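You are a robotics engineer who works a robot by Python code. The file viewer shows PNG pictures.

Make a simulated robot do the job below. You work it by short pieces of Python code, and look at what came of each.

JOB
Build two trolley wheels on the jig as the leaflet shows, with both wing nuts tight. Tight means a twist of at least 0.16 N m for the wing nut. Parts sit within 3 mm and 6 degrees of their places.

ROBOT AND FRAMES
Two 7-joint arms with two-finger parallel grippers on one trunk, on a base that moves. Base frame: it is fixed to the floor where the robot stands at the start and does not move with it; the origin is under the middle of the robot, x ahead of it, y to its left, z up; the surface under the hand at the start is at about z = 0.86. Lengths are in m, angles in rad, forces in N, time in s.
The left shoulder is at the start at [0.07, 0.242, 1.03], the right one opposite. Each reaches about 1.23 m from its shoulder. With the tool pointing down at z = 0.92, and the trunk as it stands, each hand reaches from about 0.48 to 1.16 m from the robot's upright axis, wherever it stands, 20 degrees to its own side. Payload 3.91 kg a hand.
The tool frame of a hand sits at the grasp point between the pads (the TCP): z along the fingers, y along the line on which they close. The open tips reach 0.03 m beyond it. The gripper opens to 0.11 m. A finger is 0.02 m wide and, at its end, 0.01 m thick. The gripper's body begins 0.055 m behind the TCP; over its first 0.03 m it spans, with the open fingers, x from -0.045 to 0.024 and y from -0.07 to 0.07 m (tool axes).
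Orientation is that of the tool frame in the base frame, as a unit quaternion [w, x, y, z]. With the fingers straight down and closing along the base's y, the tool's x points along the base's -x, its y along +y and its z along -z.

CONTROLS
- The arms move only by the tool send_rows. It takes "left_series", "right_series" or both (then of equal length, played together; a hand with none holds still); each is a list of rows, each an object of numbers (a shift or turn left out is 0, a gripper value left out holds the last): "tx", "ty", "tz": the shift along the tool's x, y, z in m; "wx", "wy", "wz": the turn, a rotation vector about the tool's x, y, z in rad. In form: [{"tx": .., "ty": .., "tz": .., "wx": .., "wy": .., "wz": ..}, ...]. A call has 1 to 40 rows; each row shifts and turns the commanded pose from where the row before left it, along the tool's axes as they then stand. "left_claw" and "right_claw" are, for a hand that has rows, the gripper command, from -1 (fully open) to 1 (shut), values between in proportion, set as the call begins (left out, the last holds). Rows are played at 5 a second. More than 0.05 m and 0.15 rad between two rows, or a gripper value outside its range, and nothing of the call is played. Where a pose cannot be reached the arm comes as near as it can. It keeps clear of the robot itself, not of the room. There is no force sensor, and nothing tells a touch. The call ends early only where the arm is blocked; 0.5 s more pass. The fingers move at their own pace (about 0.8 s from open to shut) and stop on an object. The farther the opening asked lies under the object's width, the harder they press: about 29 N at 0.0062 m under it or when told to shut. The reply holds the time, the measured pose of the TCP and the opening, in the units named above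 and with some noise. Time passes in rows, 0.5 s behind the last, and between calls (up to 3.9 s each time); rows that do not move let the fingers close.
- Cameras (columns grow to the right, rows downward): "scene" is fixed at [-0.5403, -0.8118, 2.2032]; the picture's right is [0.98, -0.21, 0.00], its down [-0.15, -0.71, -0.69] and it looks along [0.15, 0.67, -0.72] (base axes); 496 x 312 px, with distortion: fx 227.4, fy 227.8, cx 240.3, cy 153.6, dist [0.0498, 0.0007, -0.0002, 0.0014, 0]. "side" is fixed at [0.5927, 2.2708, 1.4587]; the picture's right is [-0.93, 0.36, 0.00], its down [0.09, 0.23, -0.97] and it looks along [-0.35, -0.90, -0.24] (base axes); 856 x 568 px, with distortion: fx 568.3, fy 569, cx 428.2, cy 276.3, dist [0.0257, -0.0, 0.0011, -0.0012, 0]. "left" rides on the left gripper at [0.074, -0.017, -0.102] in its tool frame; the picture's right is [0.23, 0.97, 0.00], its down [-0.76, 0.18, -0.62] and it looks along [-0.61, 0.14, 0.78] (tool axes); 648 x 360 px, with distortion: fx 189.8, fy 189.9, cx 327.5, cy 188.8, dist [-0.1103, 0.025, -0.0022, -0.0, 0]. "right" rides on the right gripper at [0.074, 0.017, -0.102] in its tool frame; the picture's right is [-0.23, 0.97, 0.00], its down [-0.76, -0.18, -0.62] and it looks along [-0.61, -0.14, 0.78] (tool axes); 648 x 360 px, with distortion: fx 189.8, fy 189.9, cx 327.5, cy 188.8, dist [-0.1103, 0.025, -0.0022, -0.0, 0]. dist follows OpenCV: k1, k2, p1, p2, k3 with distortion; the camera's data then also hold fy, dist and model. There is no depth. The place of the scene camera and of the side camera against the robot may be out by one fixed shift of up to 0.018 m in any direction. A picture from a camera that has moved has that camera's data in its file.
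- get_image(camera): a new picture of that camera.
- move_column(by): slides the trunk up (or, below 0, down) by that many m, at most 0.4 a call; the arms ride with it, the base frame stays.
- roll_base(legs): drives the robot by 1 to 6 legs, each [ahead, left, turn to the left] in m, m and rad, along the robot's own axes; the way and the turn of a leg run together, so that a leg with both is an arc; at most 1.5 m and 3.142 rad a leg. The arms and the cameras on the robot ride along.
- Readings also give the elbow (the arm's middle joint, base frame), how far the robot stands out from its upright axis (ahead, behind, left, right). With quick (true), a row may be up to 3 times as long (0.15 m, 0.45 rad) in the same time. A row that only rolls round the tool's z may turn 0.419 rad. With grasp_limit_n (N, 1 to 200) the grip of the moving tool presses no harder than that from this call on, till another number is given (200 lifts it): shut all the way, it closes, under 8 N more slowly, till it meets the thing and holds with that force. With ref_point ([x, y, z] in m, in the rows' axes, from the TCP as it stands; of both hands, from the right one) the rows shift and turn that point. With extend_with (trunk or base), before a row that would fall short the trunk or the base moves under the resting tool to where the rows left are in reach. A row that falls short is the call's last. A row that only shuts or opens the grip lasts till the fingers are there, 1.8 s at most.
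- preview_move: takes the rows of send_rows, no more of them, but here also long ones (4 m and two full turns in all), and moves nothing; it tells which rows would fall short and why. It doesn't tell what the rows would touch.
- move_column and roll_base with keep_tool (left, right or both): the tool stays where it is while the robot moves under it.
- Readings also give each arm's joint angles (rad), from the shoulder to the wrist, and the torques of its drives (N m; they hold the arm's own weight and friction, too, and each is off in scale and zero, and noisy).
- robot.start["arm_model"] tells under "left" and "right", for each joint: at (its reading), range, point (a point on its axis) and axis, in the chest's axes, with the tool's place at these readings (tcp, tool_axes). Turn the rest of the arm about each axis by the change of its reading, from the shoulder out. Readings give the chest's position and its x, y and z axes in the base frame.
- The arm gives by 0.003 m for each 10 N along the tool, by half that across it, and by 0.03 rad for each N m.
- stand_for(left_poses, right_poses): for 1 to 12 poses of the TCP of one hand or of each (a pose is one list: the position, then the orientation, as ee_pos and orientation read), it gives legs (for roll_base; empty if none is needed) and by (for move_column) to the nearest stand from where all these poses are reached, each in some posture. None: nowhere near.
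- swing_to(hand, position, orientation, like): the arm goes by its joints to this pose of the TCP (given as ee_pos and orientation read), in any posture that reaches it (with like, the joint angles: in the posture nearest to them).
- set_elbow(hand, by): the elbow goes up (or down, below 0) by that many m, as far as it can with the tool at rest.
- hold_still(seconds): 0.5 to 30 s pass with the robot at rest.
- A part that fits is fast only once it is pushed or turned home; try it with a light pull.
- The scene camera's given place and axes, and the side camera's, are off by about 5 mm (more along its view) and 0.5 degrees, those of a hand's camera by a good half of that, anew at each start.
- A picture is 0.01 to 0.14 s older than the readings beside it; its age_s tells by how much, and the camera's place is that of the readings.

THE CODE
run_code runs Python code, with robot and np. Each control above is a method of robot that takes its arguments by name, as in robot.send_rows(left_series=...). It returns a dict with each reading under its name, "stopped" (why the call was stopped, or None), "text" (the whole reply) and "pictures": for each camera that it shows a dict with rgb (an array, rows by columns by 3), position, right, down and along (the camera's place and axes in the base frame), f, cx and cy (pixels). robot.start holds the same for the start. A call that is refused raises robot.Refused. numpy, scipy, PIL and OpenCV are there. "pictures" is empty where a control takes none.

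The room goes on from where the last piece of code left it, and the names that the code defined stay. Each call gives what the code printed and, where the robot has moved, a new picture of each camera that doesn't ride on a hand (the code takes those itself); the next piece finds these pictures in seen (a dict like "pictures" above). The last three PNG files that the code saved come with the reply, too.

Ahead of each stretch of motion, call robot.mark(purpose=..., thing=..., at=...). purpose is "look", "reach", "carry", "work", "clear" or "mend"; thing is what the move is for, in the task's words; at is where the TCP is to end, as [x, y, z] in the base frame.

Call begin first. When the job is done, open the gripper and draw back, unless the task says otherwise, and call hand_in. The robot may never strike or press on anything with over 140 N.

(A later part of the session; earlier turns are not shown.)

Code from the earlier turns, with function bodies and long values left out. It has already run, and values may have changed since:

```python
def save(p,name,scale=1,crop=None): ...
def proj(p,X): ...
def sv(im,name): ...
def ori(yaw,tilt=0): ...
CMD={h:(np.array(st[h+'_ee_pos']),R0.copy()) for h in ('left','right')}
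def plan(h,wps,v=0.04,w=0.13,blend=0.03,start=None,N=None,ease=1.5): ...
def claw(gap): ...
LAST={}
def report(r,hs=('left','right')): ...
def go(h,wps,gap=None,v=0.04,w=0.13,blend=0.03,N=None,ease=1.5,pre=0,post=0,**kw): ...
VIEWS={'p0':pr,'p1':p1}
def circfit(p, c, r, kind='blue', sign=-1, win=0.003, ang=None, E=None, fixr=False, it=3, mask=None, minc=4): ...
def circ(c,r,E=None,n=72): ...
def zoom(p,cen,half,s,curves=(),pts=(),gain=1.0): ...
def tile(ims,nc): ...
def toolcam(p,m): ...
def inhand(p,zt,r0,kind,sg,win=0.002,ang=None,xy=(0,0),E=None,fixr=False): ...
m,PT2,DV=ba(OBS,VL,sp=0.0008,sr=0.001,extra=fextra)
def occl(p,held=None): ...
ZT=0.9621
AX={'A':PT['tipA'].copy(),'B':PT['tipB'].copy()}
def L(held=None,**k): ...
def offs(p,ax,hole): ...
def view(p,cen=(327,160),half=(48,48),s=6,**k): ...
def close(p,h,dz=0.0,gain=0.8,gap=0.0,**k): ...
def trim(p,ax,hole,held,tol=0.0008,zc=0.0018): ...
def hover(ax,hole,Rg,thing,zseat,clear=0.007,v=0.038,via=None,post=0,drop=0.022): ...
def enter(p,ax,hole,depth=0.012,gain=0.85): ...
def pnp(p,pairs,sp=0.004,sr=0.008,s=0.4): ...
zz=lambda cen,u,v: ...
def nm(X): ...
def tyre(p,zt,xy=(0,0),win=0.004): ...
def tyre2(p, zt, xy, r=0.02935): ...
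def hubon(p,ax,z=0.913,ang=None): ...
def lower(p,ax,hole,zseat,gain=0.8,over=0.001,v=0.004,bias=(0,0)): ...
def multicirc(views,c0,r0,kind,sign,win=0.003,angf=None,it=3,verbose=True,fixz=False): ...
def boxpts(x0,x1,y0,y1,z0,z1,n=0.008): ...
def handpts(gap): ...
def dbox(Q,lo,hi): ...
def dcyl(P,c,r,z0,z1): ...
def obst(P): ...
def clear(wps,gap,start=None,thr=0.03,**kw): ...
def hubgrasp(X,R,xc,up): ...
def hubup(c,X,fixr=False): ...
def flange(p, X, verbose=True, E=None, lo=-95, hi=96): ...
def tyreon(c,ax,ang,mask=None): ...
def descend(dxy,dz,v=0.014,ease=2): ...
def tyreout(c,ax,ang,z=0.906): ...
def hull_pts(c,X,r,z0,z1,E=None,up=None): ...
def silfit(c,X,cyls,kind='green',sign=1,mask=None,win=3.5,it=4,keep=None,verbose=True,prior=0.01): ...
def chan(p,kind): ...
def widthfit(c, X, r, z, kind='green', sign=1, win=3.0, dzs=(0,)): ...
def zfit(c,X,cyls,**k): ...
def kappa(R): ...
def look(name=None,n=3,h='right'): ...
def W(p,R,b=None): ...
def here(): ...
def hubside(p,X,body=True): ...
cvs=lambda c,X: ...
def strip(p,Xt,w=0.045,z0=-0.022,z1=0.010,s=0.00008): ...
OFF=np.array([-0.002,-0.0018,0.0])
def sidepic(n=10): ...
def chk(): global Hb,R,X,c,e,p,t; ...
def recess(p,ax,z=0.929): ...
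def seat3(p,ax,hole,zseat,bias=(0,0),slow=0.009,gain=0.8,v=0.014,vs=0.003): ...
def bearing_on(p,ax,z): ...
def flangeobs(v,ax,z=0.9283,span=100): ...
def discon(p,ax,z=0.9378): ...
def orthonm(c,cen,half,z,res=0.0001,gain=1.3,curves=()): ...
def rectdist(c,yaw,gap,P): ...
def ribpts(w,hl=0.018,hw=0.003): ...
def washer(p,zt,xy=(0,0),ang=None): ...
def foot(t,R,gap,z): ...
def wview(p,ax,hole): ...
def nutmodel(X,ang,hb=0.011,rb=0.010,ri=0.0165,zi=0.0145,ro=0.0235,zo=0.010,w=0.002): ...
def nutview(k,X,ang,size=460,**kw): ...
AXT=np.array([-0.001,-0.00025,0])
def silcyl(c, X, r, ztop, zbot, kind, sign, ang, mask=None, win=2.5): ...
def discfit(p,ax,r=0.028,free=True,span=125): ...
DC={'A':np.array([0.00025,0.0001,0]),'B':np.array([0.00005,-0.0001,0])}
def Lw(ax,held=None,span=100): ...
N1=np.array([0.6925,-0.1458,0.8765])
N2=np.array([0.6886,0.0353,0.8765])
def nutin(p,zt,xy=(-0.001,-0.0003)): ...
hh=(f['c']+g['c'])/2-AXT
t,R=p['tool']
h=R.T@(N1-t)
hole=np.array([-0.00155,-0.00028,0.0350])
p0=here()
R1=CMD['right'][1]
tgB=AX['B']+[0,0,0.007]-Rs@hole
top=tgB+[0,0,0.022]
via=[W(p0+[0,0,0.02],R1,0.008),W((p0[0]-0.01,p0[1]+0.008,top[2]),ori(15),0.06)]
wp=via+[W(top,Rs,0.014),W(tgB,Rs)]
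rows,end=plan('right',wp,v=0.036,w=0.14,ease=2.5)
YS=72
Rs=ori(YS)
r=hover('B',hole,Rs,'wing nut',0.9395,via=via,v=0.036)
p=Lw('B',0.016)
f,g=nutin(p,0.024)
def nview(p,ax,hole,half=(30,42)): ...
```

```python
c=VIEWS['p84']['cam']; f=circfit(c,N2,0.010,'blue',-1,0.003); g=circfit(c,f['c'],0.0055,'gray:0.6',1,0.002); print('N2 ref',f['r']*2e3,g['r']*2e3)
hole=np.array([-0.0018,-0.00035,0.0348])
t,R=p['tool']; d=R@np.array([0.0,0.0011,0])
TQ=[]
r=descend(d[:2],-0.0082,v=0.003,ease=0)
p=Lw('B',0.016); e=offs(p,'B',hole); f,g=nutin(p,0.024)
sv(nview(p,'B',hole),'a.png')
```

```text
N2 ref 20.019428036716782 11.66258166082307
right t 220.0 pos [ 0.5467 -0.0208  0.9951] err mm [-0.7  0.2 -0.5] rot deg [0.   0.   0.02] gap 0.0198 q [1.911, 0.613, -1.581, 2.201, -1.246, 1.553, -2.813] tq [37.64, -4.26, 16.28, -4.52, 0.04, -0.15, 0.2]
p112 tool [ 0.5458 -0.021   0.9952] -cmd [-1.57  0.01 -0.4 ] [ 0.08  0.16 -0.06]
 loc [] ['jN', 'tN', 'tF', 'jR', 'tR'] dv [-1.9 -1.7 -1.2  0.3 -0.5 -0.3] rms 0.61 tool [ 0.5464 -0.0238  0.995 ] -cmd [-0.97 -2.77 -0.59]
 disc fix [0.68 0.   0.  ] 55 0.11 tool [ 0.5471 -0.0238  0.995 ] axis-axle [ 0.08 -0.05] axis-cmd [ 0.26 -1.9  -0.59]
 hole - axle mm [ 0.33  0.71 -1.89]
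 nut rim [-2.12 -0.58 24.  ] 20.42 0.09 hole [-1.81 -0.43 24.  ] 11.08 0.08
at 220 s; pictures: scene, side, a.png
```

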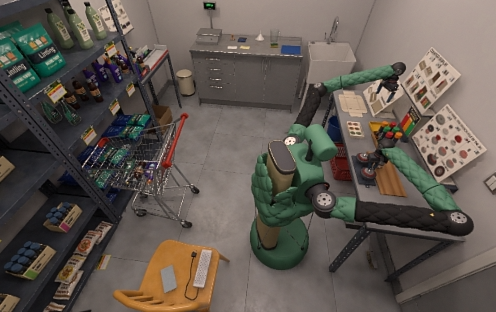

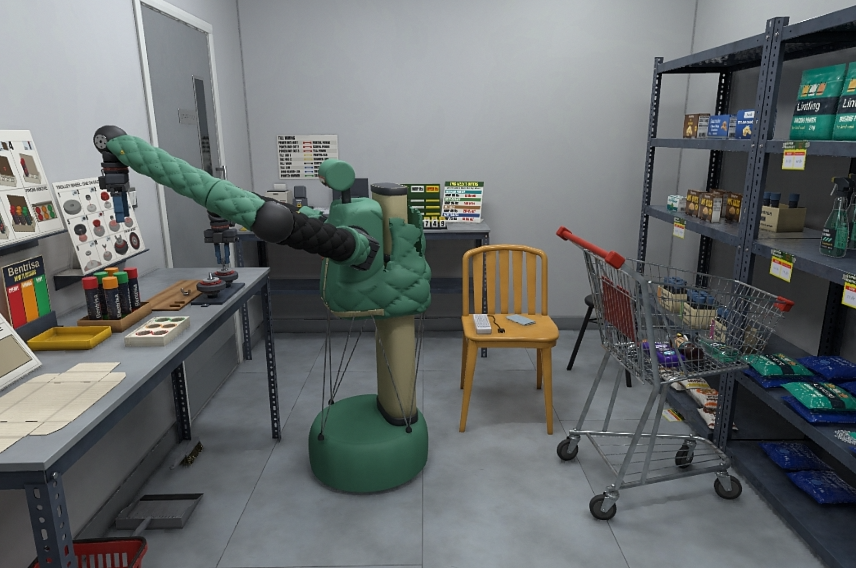

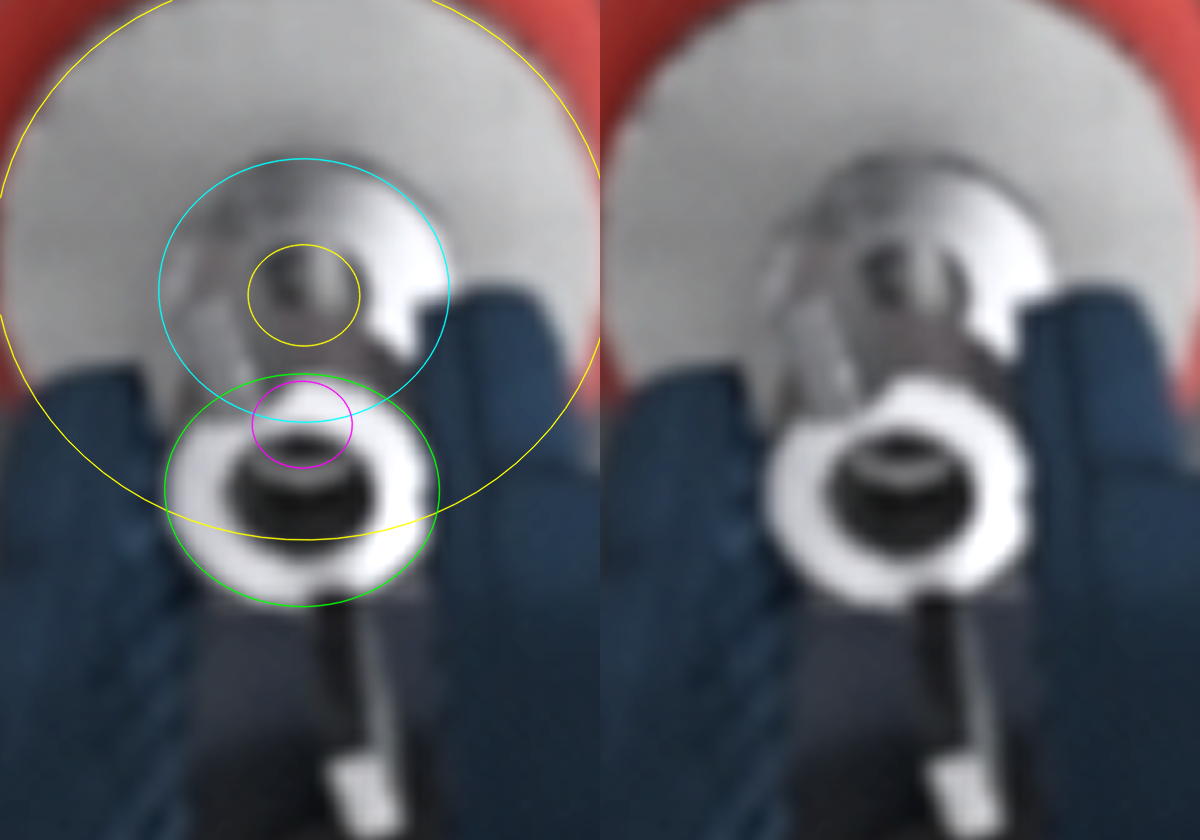

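```python
hole=np.array([-0.00175,-0.00035,0.0346])
t,R=p['tool']; d=R@np.array([0.0005,0.0,0])
r=descend(d[:2],-0.003,v=0.002,ease=0)
p=Lw('B',0.016); e=offs(p,'B',hole); f,g=nutin(p,0.024)
sv(nview(p,'B',hole),'a.png')
```

```text
right t 220.8 pos [ 0.545  -0.0209  0.9919] err mm [-2.2  0.6 -0.7] rot deg [0.   0.   0.02] gap 0.0198 q [1.908, 0.614, -1.583, 2.204, -1.25, 1.552, -2.812] tq [37.44, -4.81, 16.36, -4.66, 0.03, -0.09, 0.15]
p113 tool [ 0.5451 -0.0222  0.9922] -cmd [-2.18 -0.7  -0.41] [ 0.04  0.1  -0.08]
 loc [] ['jN', 'tN', 'tF', 'jR', 'tR'] dv [-2.  -1.4 -0.5  0.2 -0.4 -0.2] rms 0.5 tool [ 0.5461 -0.0244  0.9917] -cmd [-1.16 -2.95 -0.9 ]
 disc fix [ 0.74 -0.05  0.  ] 53 0.1 tool [ 0.5468 -0.0245  0.9917] axis-axle [-0.22 -0.75] axis-cmd [ 0.12 -2.13 -0.9 ]
 hole - axle mm [ 0.06 -0.06 -5.  ]
 nut rim [-2.09 -0.56 24.  ] 20.4 0.11 hole [-1.67 -0.41 24.  ] 11.03 0.12
at 221 s; pictures: scene, side, a.png
```

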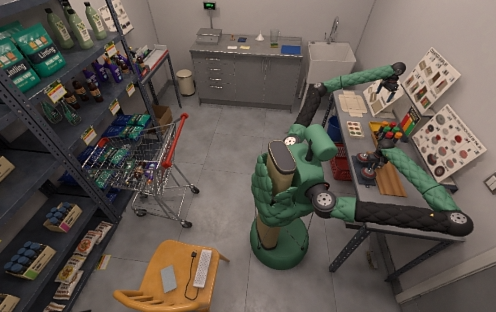

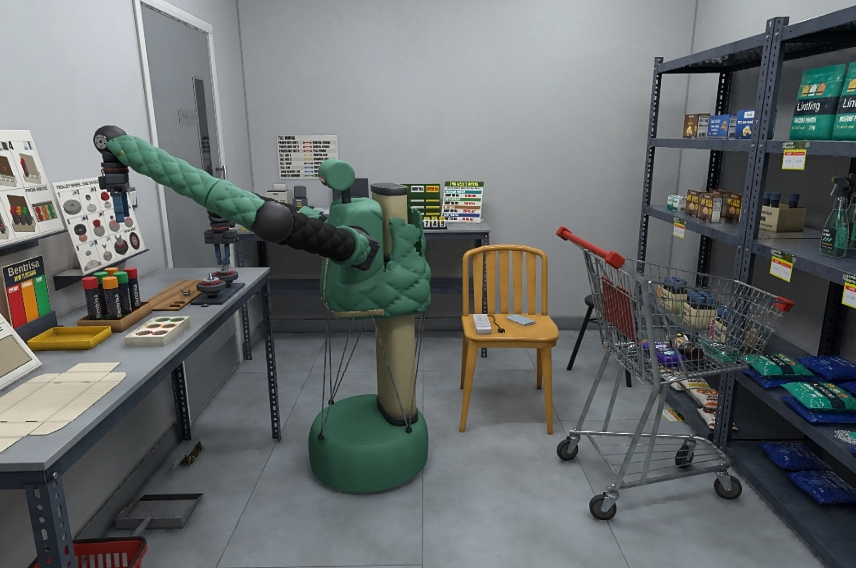

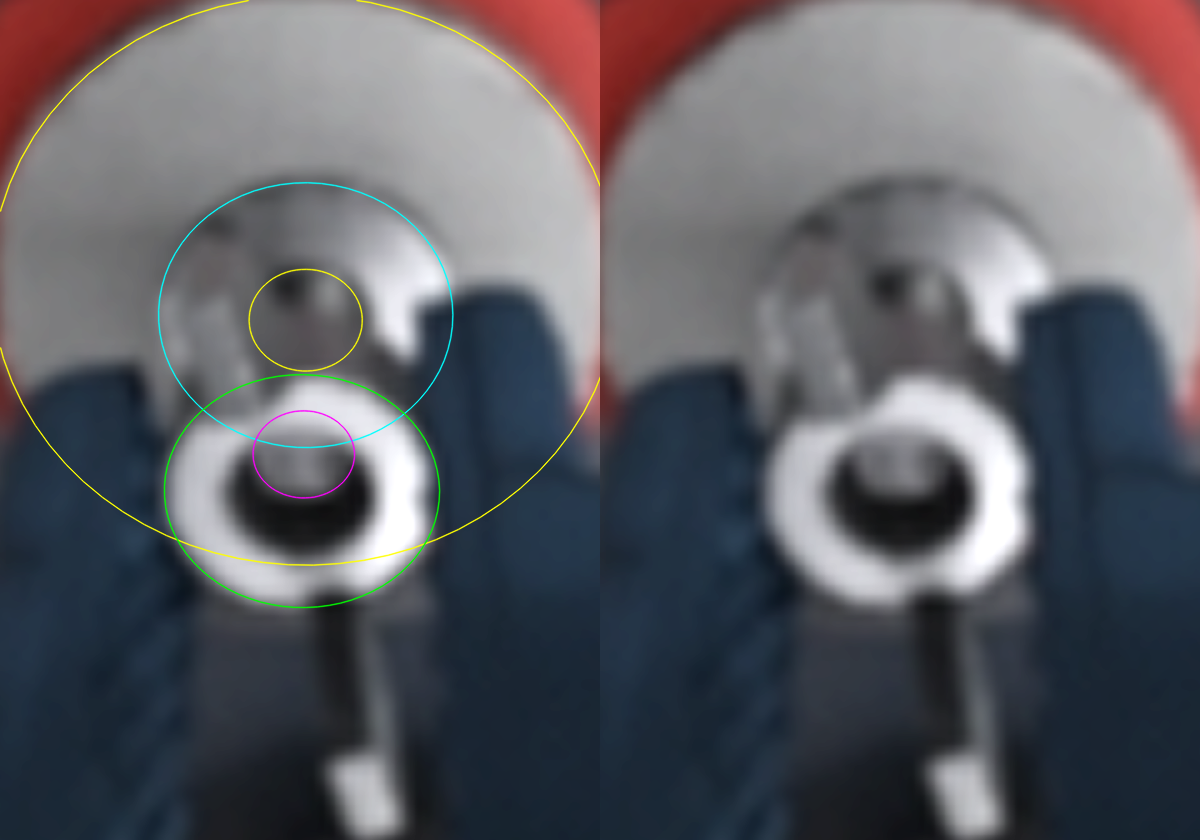

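```python
def ax_in_tool(p,ax):
    t,R=p['tool']; return R.T@(AX[ax]-t)
q1_0=37.5
for i in range(4):
    zb=ZT+e[2]; dz=-min(0.004,zb-0.9385)
    r=go('right',[(CMD['right'][0]+[0,0,dz],CMD['right'][1])],N=2,ease=0)
    p=Lw('B',0.016); e=offs(p,'B',hole); f,g=nutin(p,0.024)
    lag=p['tool'][0][2]-p['cmd'][0][2]
    if r['right_joint torques'][0]<q1_0-2 or lag>0.0006 or r['stopped']: break
sv(nview(p,'B',hole),'a.png')
```

```text
right t 221.6 pos [ 0.5456 -0.0216  0.987 ] err mm [-1.6 -0.1 -1.6] rot deg [ 0.07 -0.09  0.02] gap 0.0198 q [1.902, 0.616, -1.585, 2.21, -1.258, 1.546, -2.81] tq [37.2, -3.09, 15.51, -3.79, 0.31, 0.42, 0.07]
p114 tool [ 0.5449 -0.0219  0.9895] -cmd [-2.3  -0.4   0.92] [ 0.1  -0.   -0.08]
 loc [] ['jN', 'tN', 'tF', 'jR', 'tR'] dv [-2.  -2.4  0.2  0.1 -0.2 -0.3] rms 0.59 tool [ 0.5457 -0.0244  0.9878] -cmd [-1.51 -2.93 -0.75]
 disc fix [ 0.84 -0.16  0.  ] 51 0.11 tool [ 0.5466 -0.0246  0.9878] axis-axle [-0.46 -0.84] axis-cmd [-0.12 -2.22 -0.75]
 hole - axle mm [-0.13 -0.11 -8.85]
 nut rim [-2.09 -0.58 24.  ] 20.4 0.09 hole [-1.38 -0.29 24.  ] 11.34 0.07
right t 222.3 pos [ 0.5465 -0.0215  0.9837] err mm [-0.7 -0.  -0.9] rot deg [0.41 0.02 0.02] gap 0.0198 q [1.908, 0.616, -1.597, 2.211, -1.26, 1.536, -2.812] tq [37.05, -3.57, 15.4, -3.09, 0.41, 0.51, 0.05]
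p115 tool [ 0.5448 -0.0216  0.9854] -cmd [-2.43 -0.13  0.79] [ 0.25  0.01 -0.07]
 loc [] ['jN', 'tN', 'tF', 'jR', 'tR'] dv [-2.4 -2.4 -0.4  0.2 -0.3 -0.3] rms 0.51 tool [ 0.5458 -0.0247  0.9841] -cmd [-1.44 -3.19 -0.46]
 disc fix [ 0.78 -0.05  0.  ] 50 0.1 tool [ 0.5466 -0.0247  0.9841] axis-axle [-0.45 -1.01] axis-cmd [-0.11 -2.38 -0.46]
 hole - axle mm [ -0.13  -0.19 -12.56]
 nut rim [-2.01 -0.59 24.  ] 20.37 0.11 hole [-2.53 -0.59 24.  ] 11.59 0.04
right t 223.1 pos [ 0.5464 -0.0229  0.9802] err mm [-0.8 -1.4 -0.4] rot deg [ 0.32 -0.05  0.02] gap 0.0198 q [1.902, 0.616, -1.599, 2.213, -1.267, 1.532, -2.81] tq [35.04, -4.06, 13.6, -2.97, 0.61, 0.77, 0.11]
p116 tool [ 0.5435 -0.0225  0.9811] -cmd [-3.76 -1.04  0.48] [ 0.27 -0.08 -0.16]
 loc [] ['jN', 'tN', 'tF', 'jR', 'tR'] dv [-3.  -0.6  0.   0.  -0.2 -0.4] rms 0.58 tool [ 0.5458 -0.0244  0.9807] -cmd [-1.4  -2.95  0.1 ]
 disc fix [ 0.85 -0.01  0.  ] 48 0.11 tool [ 0.5467 -0.0244  0.9807] axis-axle [-0.35 -0.73] axis-cmd [ 0.   -2.09  0.1 ]
 hole - axle mm [  0.04   0.11 -15.99]
 nut rim [-2.05 -0.55 24.  ] 20.32 0.11 hole [-2.41 -0.42 24.  ] 11.87 0.2
at 223 s; pictures: scene, side, a.png
```

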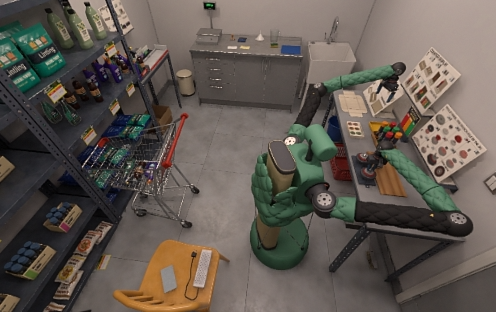

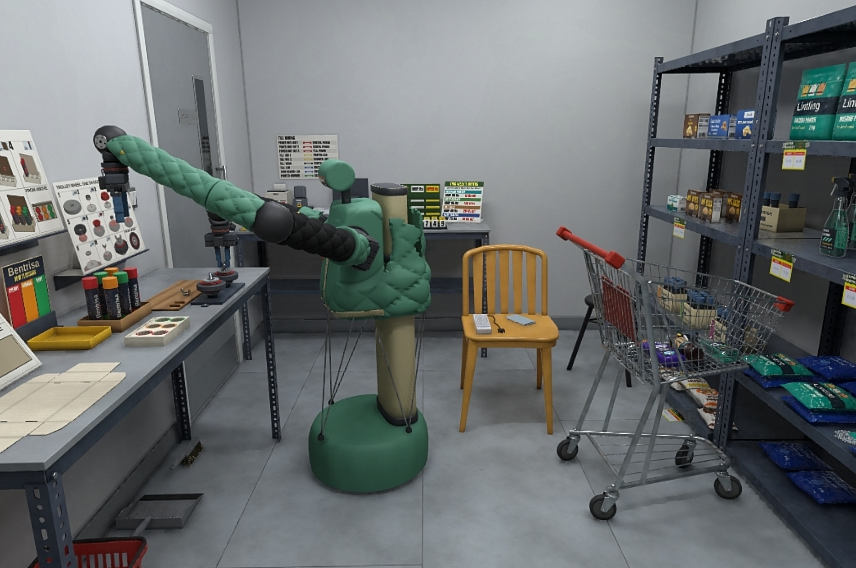

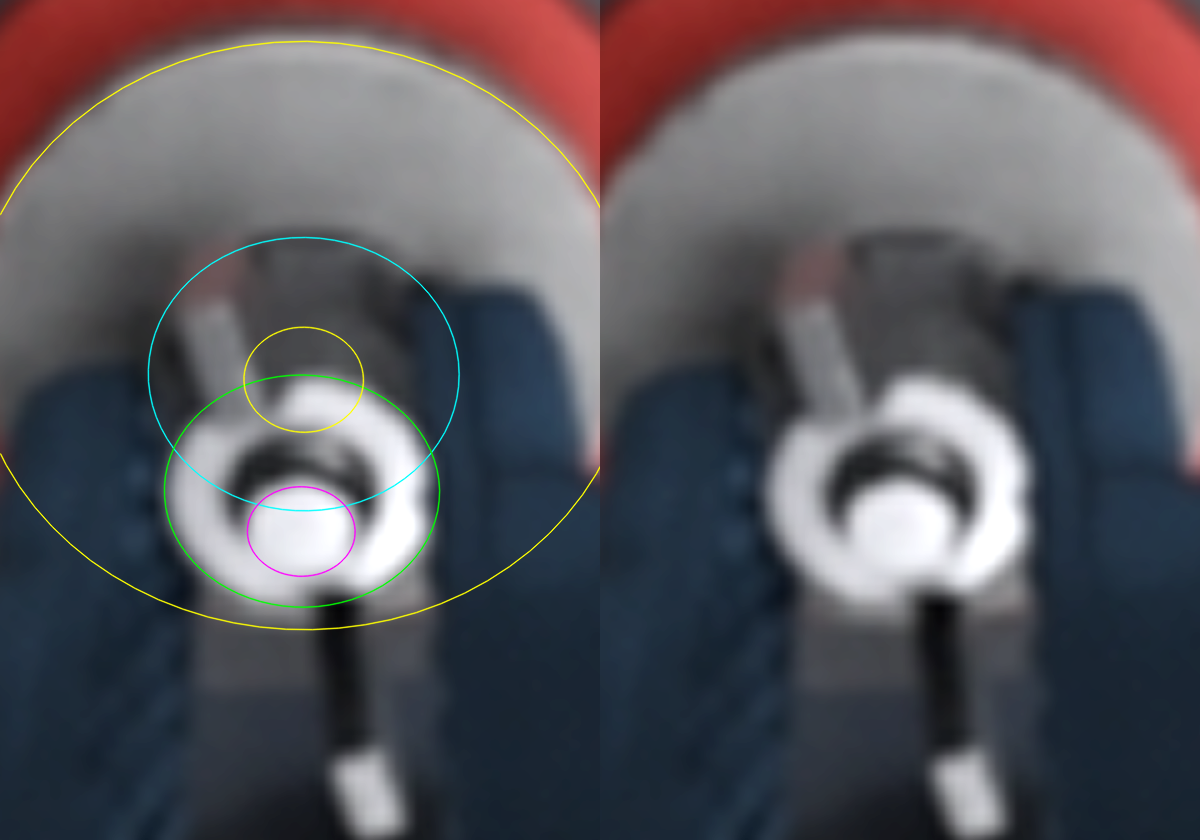

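```python
def dimg(p,ax):
    # height of the hand over the disc by the disc outline's place in the picture, the nut being centred on the axle
    q=toolcam(p,m); q['rgb']=p['rgb']; M=occl(p); t,R=p['tool']; X=R.T@(np.array([*AX[ax][:2],0.930])+DC[ax]-t)
    f=circfit(q,X,0.028,'red',1,0.003,ang=np.arange(-75,60,3),mask=M,fixr=True)
    return f['uv'],f['c']
for k in('p112','p113','p114','p115','p116'): print(k,np.round(dimg(VIEWS[k],'B')[0],2),round(VIEWS[k]['cmd'][0][2],4))
r=go('right',[(CMD['right'][0]+[0,0,-0.0015],CMD['right'][1])],N=1,ease=0)
p=Lw('B',0.016); e=offs(p,'B',hole); f,g=nutin(p,0.024); print(np.round(dimg(p,'B')[0],2),round(p['cmd'][0][2],4))
sv(nview(p,'B',hole),'a.png')
```

```text
p112 [326.27 144.63] 0.9956
p113 [326.47 146.89] 0.9926
p114 [326.32 148.99] 0.9886
p115 [326.33 150.88] 0.9846
p116 [326.37 152.32] 0.9806
right t 223.5 pos [ 0.5464 -0.0229  0.9802] err mm [-0.8 -1.4  1.1] rot deg [ 0.32 -0.05  0.02] gap 0.0198 q [1.902, 0.616, -1.599, 2.213, -1.267, 1.534, -2.81] tq [33.41, -4.08, 12.9, -1.71, 0.4, 0.64, 0.2]
p117 tool [ 0.5435 -0.0225  0.9811] -cmd [-3.75 -1.04  1.99] [ 0.27 -0.09 -0.16]
 loc [] ['jN', 'tN', 'tF', 'jR', 'tR'] dv [-2.9 -0.5  0.   0.  -0.2 -0.4] rms 0.61 tool [ 0.5458 -0.0244  0.9807] -cmd [-1.45 -2.92  1.62]
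 disc fix [ 0.88 -0.1   0.  ] 48 0.09 tool [ 0.5467 -0.0245  0.9807] axis-axle [-0.37 -0.78] axis-cmd [-0.02 -2.14  1.62]
 hole - axle mm [  0.02   0.06 -15.97]
 nut rim [-2.06 -0.54 24.  ] 20.25 0.11 hole [-2.39 -0.42 24.  ] 11.84 0.18
[326.42 152.38] 0.9791
at 224 s; pictures: scene, side, a.png
```

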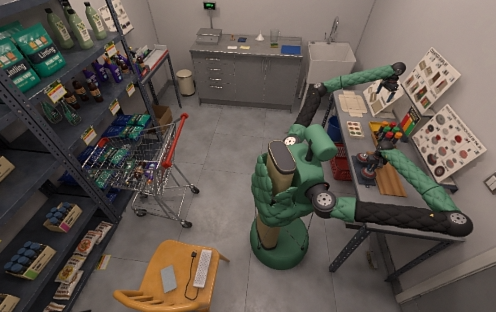

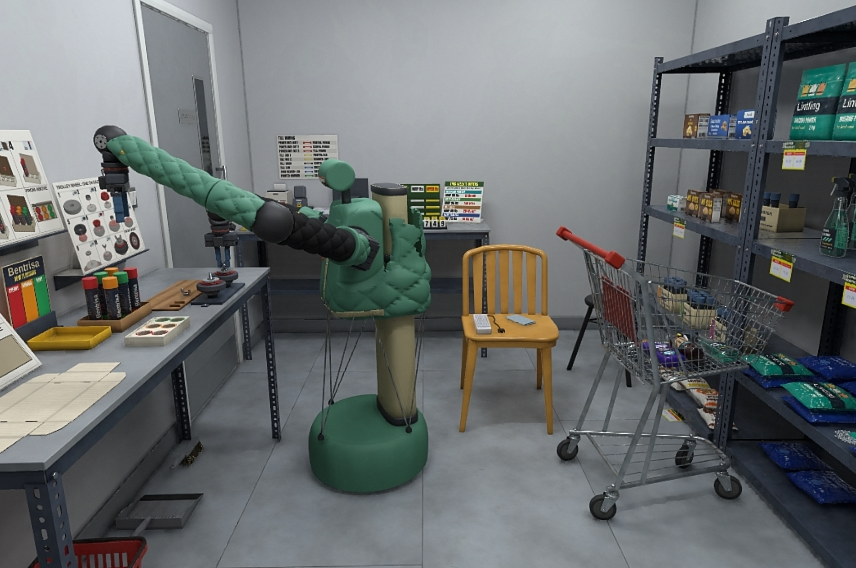

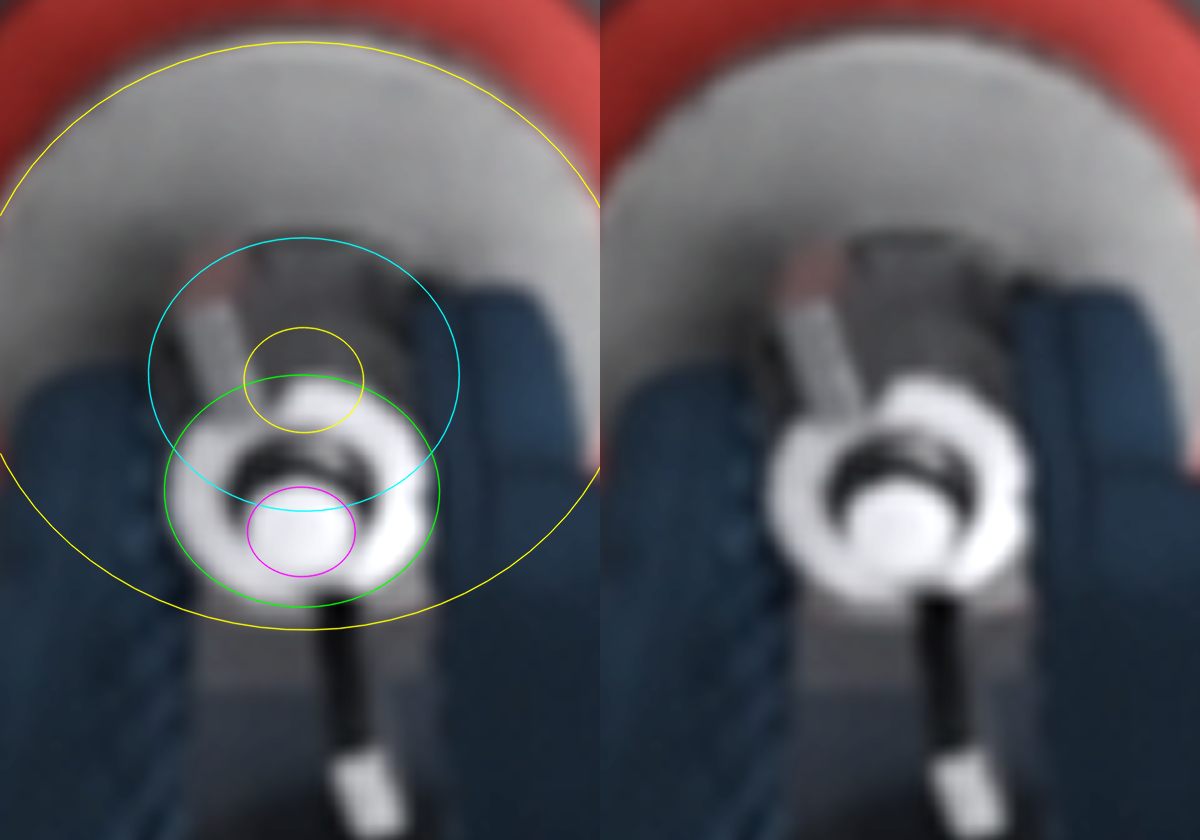

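```python
YAW=[72.0]
def twist(dyaw,dz=0.0,off=None,dxy=(0,0),wmax=0.36,ease=1.5,gap=None,pre=0,post=0,**kw):
    # turn by dyaw (deg, below 0 = clockwise from above) about the nut's centre
    c0,R0_=CMD['right']; o=np.zeros(3) if off is None else np.array([off[0],off[1],0]); P=c0+R0_@o
    A=abs(np.radians(dyaw)); n=max(1,int(np.ceil(A/wmax+(ease if A>wmax else 0))))
    tt=np.linspace(0,n,40*n+1); e_=min(ease,n/2) if ease>0 else 1e-6
    vel=np.minimum(1,np.minimum(tt,n-tt)/e_)+1e-9; s=np.r_[0,np.cumsum((vel[1:]+vel[:-1])/2)]; s=(s/s[-1])[::40]
    Rk=[ori(YAW[0]+dyaw*u) for u in s]; pk=[P-Rk[i]@o+np.array([dxy[0],dxy[1],dz])*s[i] for i in range(n+1)]
    rows=[]
    for k in range(n):
        tr=Rk[k].T@(pk[k+1]-pk[k]); rows.append(dict(tx=round(float(tr[0]),6),ty=round(float(tr[1]),6),tz=round(float(tr[2]),6),wz=round(float(-np.radians(dyaw)*(s[k+1]-s[k])),6)))
    a=dict(right_series=[{'tx':0.0}]*pre+rows+[{'tx':0.0}]*post)
    if gap is not None: a['right_claw']=claw(gap)
    try: r=robot.send_rows(**a,**kw)
    except robot.Refused as ex:
        print('refused:',str(ex)[:200]); r=robot.send_rows(**a,quick=True,**kw)
    CMD['right']=(pk[-1],Rk[-1]); YAW[0]+=dyaw; report(r,('right',)); return r
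print(np.abs(CMD['right'][1]-ori(72)).max())
robot.mark(purpose='work',thing='wing nut',at=[0.5476,-0.0228,0.974])
noff=hole-AXT
r=twist(-180,-0.0006,noff,wmax=0.33)
p=Lw('B',0.016); e=offs(p,'B',hole); f,g=nutin(p,0.024); print(np.round(dimg(p,'B')[0],2),round(p['cmd'][0][2],4))
sv(nview(p,'B',hole),'a.png'); save(p,'b.png',2)
```

```text
0.0
right t 226.3 pos [ 0.5465 -0.0206  0.9796] err mm [-1.4 -0.5  1.1] rot deg [-0.07  0.09  0.34] gap 0.0198 q [2.215, 0.56, -1.939, 2.208, -1.124, 1.269, 0.216] tq [31.99, -5.94, 11.22, -7.6, -0.69, -0.07, 0.06]
p118 tool [ 0.5456 -0.021   0.9811] -cmd [-2.24 -0.94  2.57] [0.16 0.2  0.28]
 loc [] ['jN', 'tN', 'tF', 'tR'] dv [ 2.2 -0.4  0.6 -0.   0.4  0.1] rms 0.79 tool [ 0.5476 -0.0222  0.9803] -cmd [-0.29 -2.14  1.86]
 disc fix [0.56 1.18 0.  ] 47 0.1 tool [ 0.5482 -0.0211  0.9803] axis-axle [0.05 0.9 ] axis-cmd [-0.27 -1.83  1.86]
 hole - axle mm [ -0.38   0.3  -16.34]
 nut rim [-1.04 -0.54 24.  ] 20.76 0.49 hole [-1.92 -0.71 24.  ] 12.17 0.08
[327.14 152.87] 0.9785
at 226 s; pictures: scene, side, a.png, b.png
```

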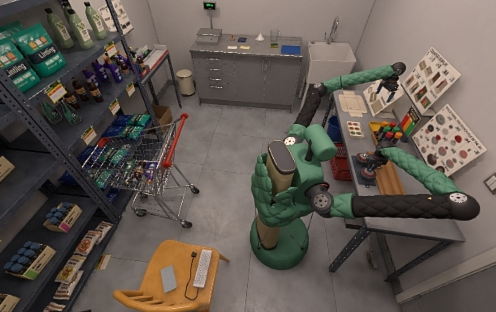

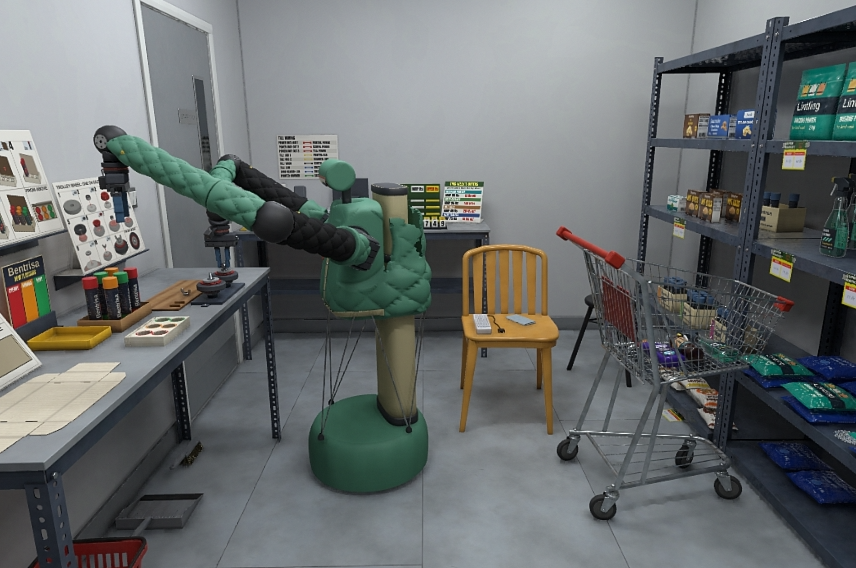

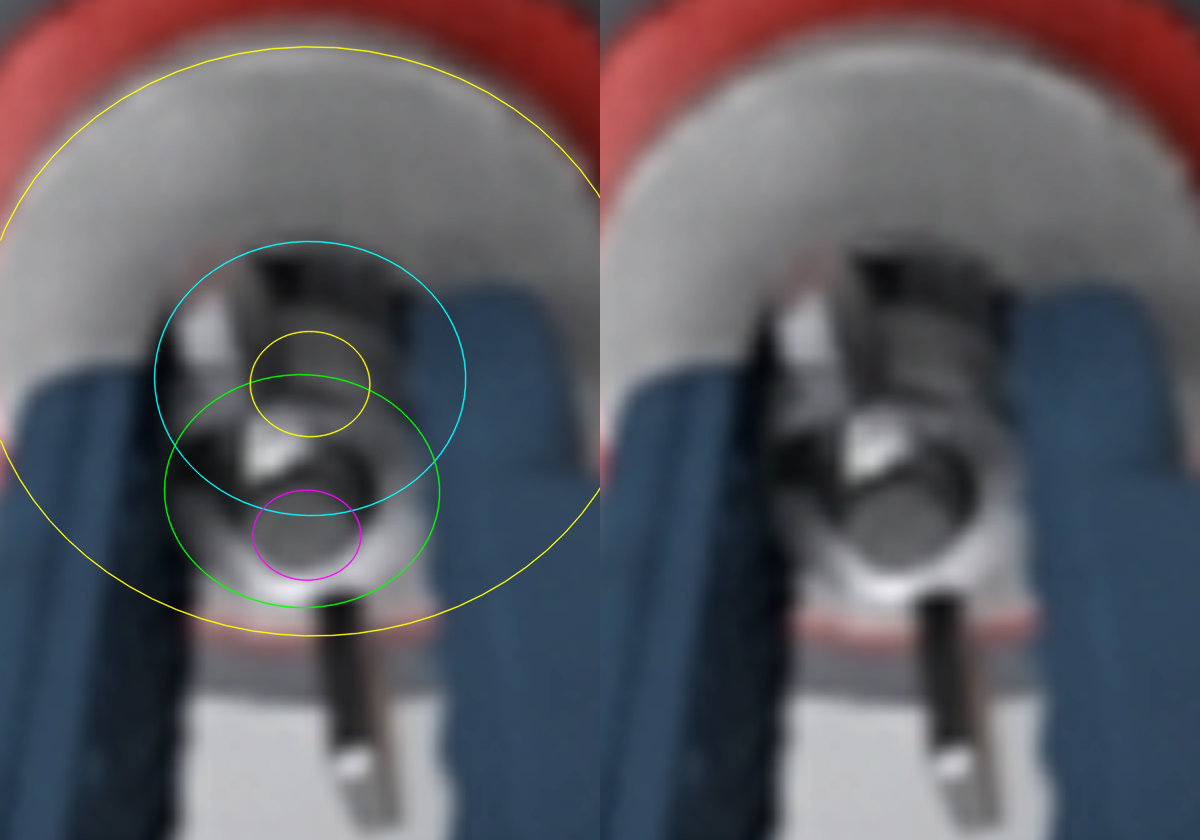

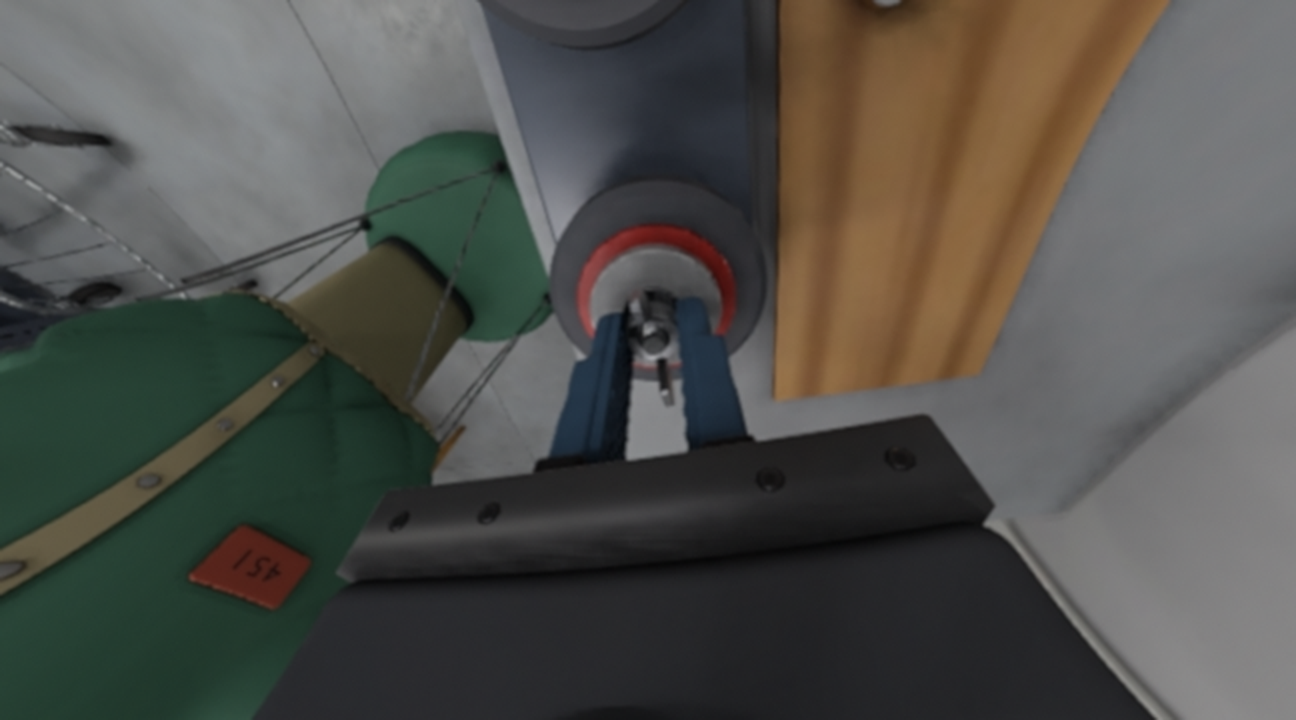

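```python
print([l for l in r['text'].split('\n') if 'allow' in l or 'elbow' in l])
print(robot.preview_move(right_series=[{'wz':np.pi/9}]*9)['text'])
print(robot.preview_move(right_series=[{'wz':np.pi/9}]*10)['text'])
```

```text
['left_elbow: [0.4092, 0.6213, 1.2134]', 'right_elbow: [0.458, -0.4981, 1.3058]', "right joints allow a turn about the tool's z of: [3.316, -3.316]"]
every row is in reach
right hand would fall short: row 10 (row 10: joint 3, 7 at its end (1 is at the shoulder); short by 0.001 m and 0.087 rad; another posture of the arm reaches the last pose; with extend_with the robot looks for a place from which the rows are in reach)
at 226 s; pictures: scene, side
```

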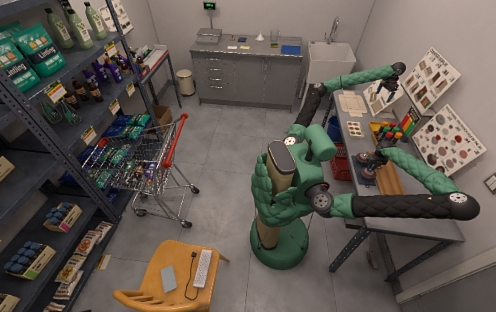

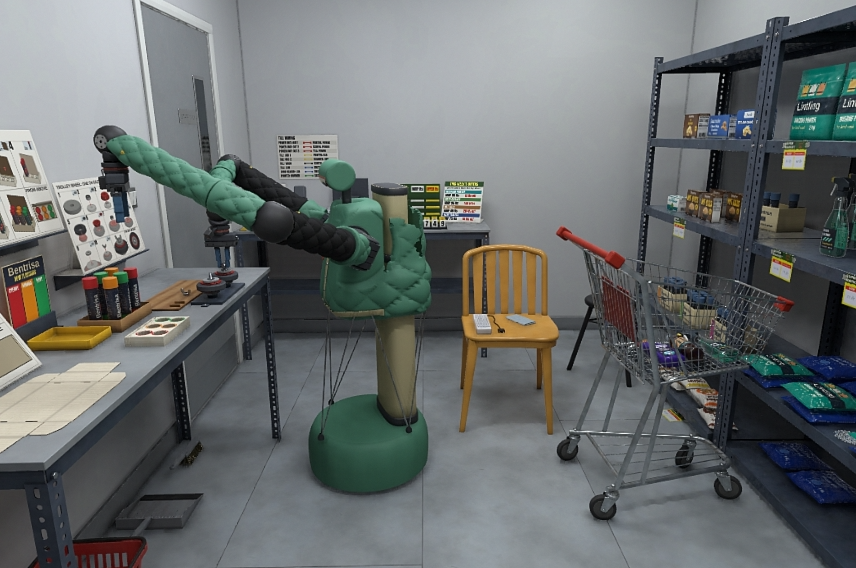

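```python
r=twist(-165,-0.0002,noff,wmax=0.33)
p=Lw('B',0.016); e=offs(p,'B',hole); print(np.round(dimg(p,'B')[0],2),round(p['cmd'][0][2],4))
print([l for l in r['text'].split('\n') if 'allow' in l or 'elbow' in l])
sv(nview(p,'B',hole),'a.png')
```

```text
right t 228.8 pos [ 0.5471 -0.0232  0.9771] err mm [-0.3 -1.7 -1.2] rot deg [ 0.16 -0.    0.  ] gap 0.0197 q [2.613, 0.323, -2.372, 2.211, -0.785, 0.885, 2.801] tq [27.81, -2.9, 7.09, -7.44, -0.06, 0.67, 0.1]
p119 tool [ 0.5461 -0.0211  0.9799] -cmd [-1.34  0.43  1.63] [ 0.12  0.12 -0.04]
 loc [] ['jN', 'tN', 'tF', 'jR'] dv [-1.2 -3.1 -1.3  0.3 -0.4 -0.3] rms 0.53 tool [ 0.5464 -0.0246  0.9789] -cmd [-1.06 -3.04  0.64]
 disc fix [ 1.   -0.05  0.  ] 47 0.15 tool [ 0.5474 -0.0246  0.9789] axis-axle [ 0.09 -0.79] axis-cmd [ 0.24 -2.1   0.64]
 hole - axle mm [ 1.700e-01  1.000e-02 -1.776e+01]
[326.52 153.36] 0.9783
['left_elbow: [0.4105, 0.6253, 1.2137]', 'right_elbow: [0.3592, -0.3884, 1.4675]', "right joints allow a turn about the tool's z of: [0.524, -6.283]"]
at 229 s; pictures: scene, side, a.png
```

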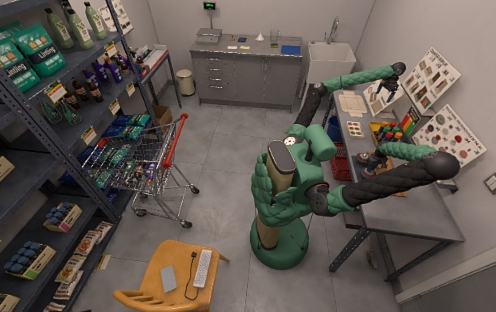

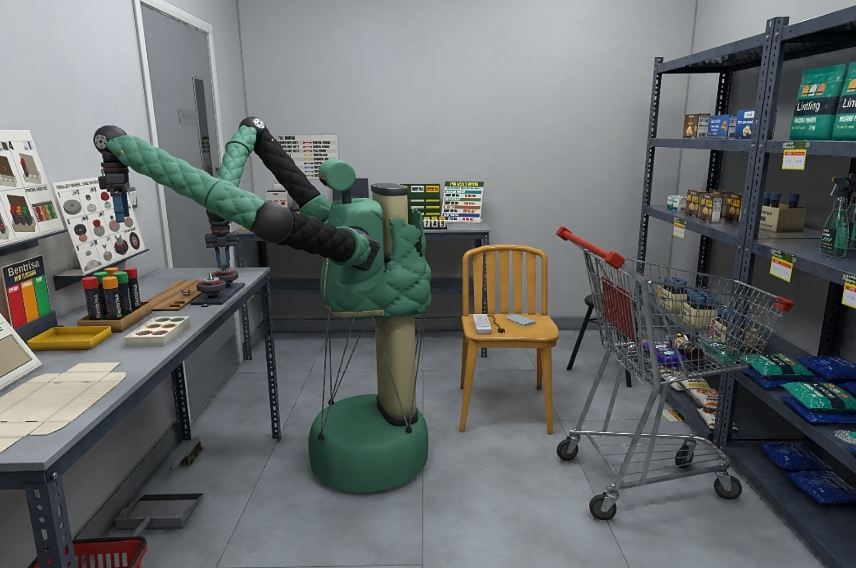

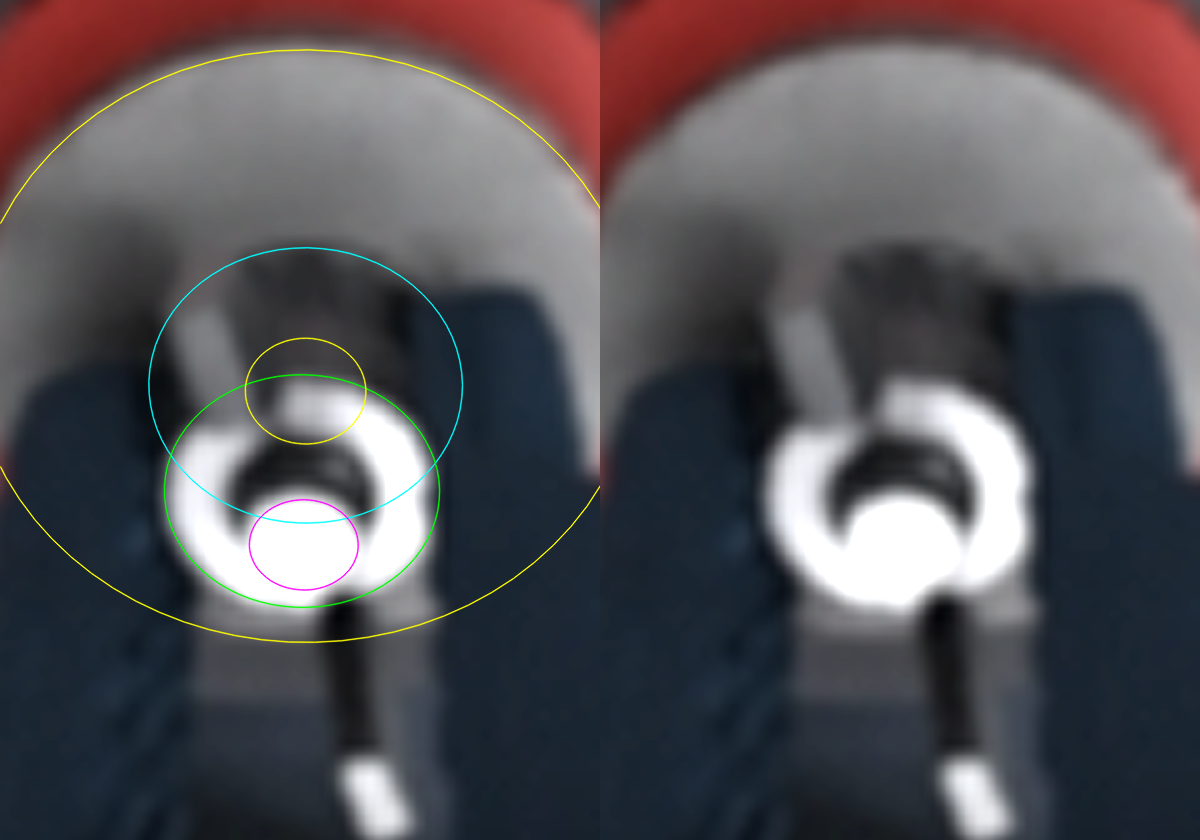

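```python
CB=AX['B'][:2]-np.array([0.00015,-0.0021])
c0=CMD['right'][0]
robot.mark(purpose='reach',thing='wing nut',at=[0.5476,-0.0228,0.9796])
r=twist(75-YAW[0],0.9803-c0[2],None,dxy=CB-c0[:2],wmax=0.41,gap=0.058,pre=2)
p=Lw('B'); t,R=p['tool']; c=p['cam']
NK=dict(ri=0.0153,zi=0.0155,ro=0.0233,zo=0.012,rb=0.0102)
Xn=np.array([*AX['B'][:2],0.9555])
sv(tile([nutview(c,Xn,np.radians(87),size=700,**NK),zoom(c,proj(c,Xn),(32,35),10,gain=1.3)],2),'a.png')
g=robot.get_image(camera='right'); print([k for k in g.keys()])
```

```text
right t 233.3 pos [ 0.5448 -0.0212  0.9778] err mm [-2.6 -0.5 -2.5] rot deg [0.04 0.32 0.46] gap 0.0577 q [1.869, 0.613, -1.571, 2.211, -1.276, 1.562, -2.861] tq [37.72, -3.95, 15.69, -4.42, -0.1, -0.14, 0.13]
p120 tool [ 0.5448 -0.0217  0.9788] -cmd [-2.64 -0.92 -1.53] [-0.18  0.36  0.29]
 loc [] ['jN', 'tN', 'jF', 'tF', 'jR', 'tR'] dv [-1.8 -1.5 -1.4  0.2 -0.3  0.1] rms 0.73 tool [ 0.5455 -0.0244  0.979 ] -cmd [-1.96 -3.63 -1.34]
 disc fix [ 0.62 -0.19  0.  ] 45 0.11 tool [ 0.5461 -0.0245  0.979 ] axis-axle [-0.97 -0.81] axis-cmd [-0.84 -2.92 -1.35]
['stopped', 'text', 'taken', 'pictures']
at 233 s; pictures: scene, side, a.png
```

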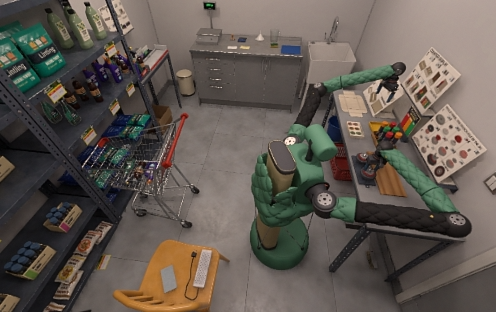

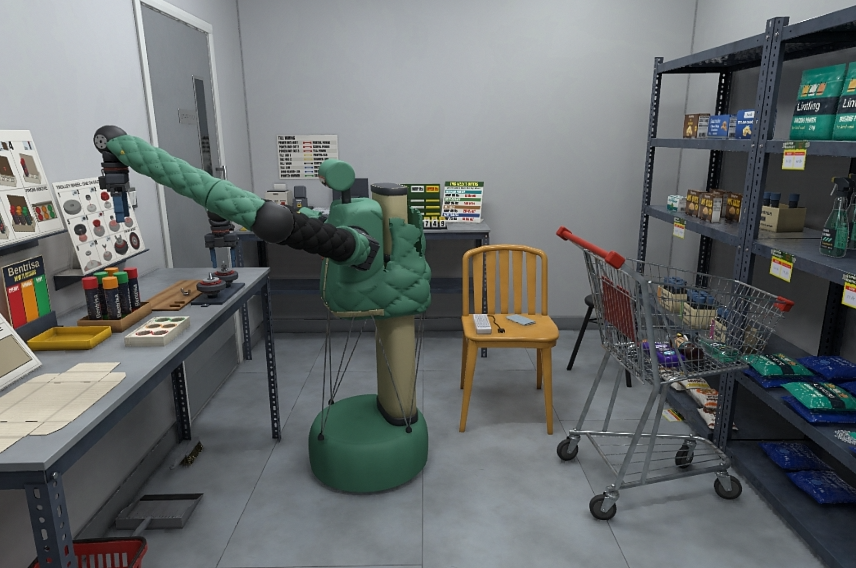

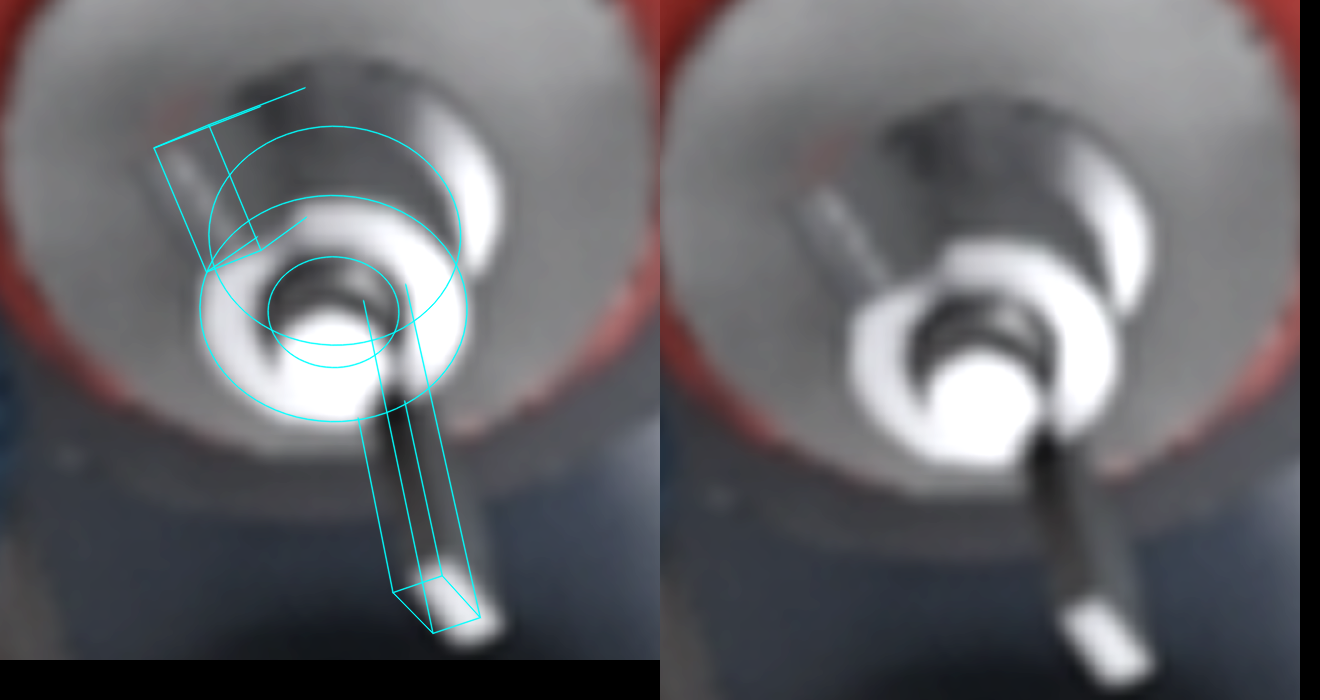

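```python
def stroke(dyaw,shift,centre,pitch=0.0015,wmax=0.38,gap=0.0,wait=2,**kw):
    # shift onto the nut while the fingers close, then turn; the commanded centre eases to `centre`
    c0,R0_=CMD['right']; c1=c0+shift; A=abs(np.radians(dyaw)); ease=1.5; n=max(1,int(np.ceil(A/wmax+ease)))
    tt=np.linspace(0,n,40*n+1); e_=min(ease,n/2); vel=np.minimum(1,np.minimum(tt,n-tt)/e_)+1e-9; s=np.r_[0,np.cumsum((vel[1:]+vel[:-1])/2)]; s=(s/s[-1])[::40]
    Rk=[ori(YAW[0]+dyaw*u) for u in s]; b=np.clip(s*A/1.0,0,1)
    pk=[c1+np.array([*(centre-c1[:2])*b[i],pitch*dyaw/360*s[i]]) for i in range(n+1)]
    f6=lambda v:[round(float(x),6) for x in v]
    rows=[dict(zip(('tx','ty','tz'),f6(R0_.T@np.array(shift))))]+[{'tx':0.0}]*wait
    for k in range(n): rows.append(dict(zip(('tx','ty','tz','wz'),f6([*(Rk[k].T@(pk[k+1]-pk[k])),-np.radians(dyaw)*(s[k+1]-s[k])]))))
    r=robot.send_rows(right_series=rows,right_claw=claw(gap),**kw)
    CMD['right']=(pk[-1],Rk[-1]); YAW[0]+=dyaw; report(r,('right',)); return r
def axoff(p,ax): t,R=p['tool']; return (t+R@AXT-AX[ax])*[1,1,0]
robot.mark(purpose='work',thing='wing nut',at=[0.5476,-0.0228,0.9783])
r=stroke(-357,-0.8*axoff(p,'B')+[0,0,0.0007],CB)
p=Lw('B',0.016); t,R=p['tool']; c=p['cam']; print(np.round(dimg(p,'B')[0],2))
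Xn=np.array([*AX['B'][:2],0.9542])
sv(tile([nutview(c,Xn,np.radians(93),size=700,**NK),zoom(c,proj(c,Xn),(32,35),10,gain=1.0)],2),'a.png')
```

```text
right t 237.8 pos [ 0.5467 -0.0223  0.977 ] err mm [-0.7 -1.6 -2.5] rot deg [-0.07  0.09 -0.18] gap 0.0185 q [2.628, 0.304, -2.391, 2.211, -0.763, 0.866, 2.941] tq [29.15, -0.04, 8.35, -9.11, 0.01, 0.59, 0.08]
p121 tool [ 0.5461 -0.0214  0.9782] -cmd [-1.37 -0.69 -1.29] [-0.03  0.07 -0.22]
 loc [] ['jN', 'tN', 'tF', 'jR'] dv [-1.1 -2.3 -0.7  0.3 -0.4 -0.2] rms 0.5 tool [ 0.5461 -0.024   0.9774] -cmd [-1.32 -3.23 -2.16]
 disc fix [ 1.07 -0.04  0.  ] 47 0.1 tool [ 0.5472 -0.024   0.9774] axis-axle [ 0.06 -0.24] axis-cmd [ 0.21 -2.34 -2.16]
[326.61 153.74]
at 238 s; pictures: scene, side, a.png
```

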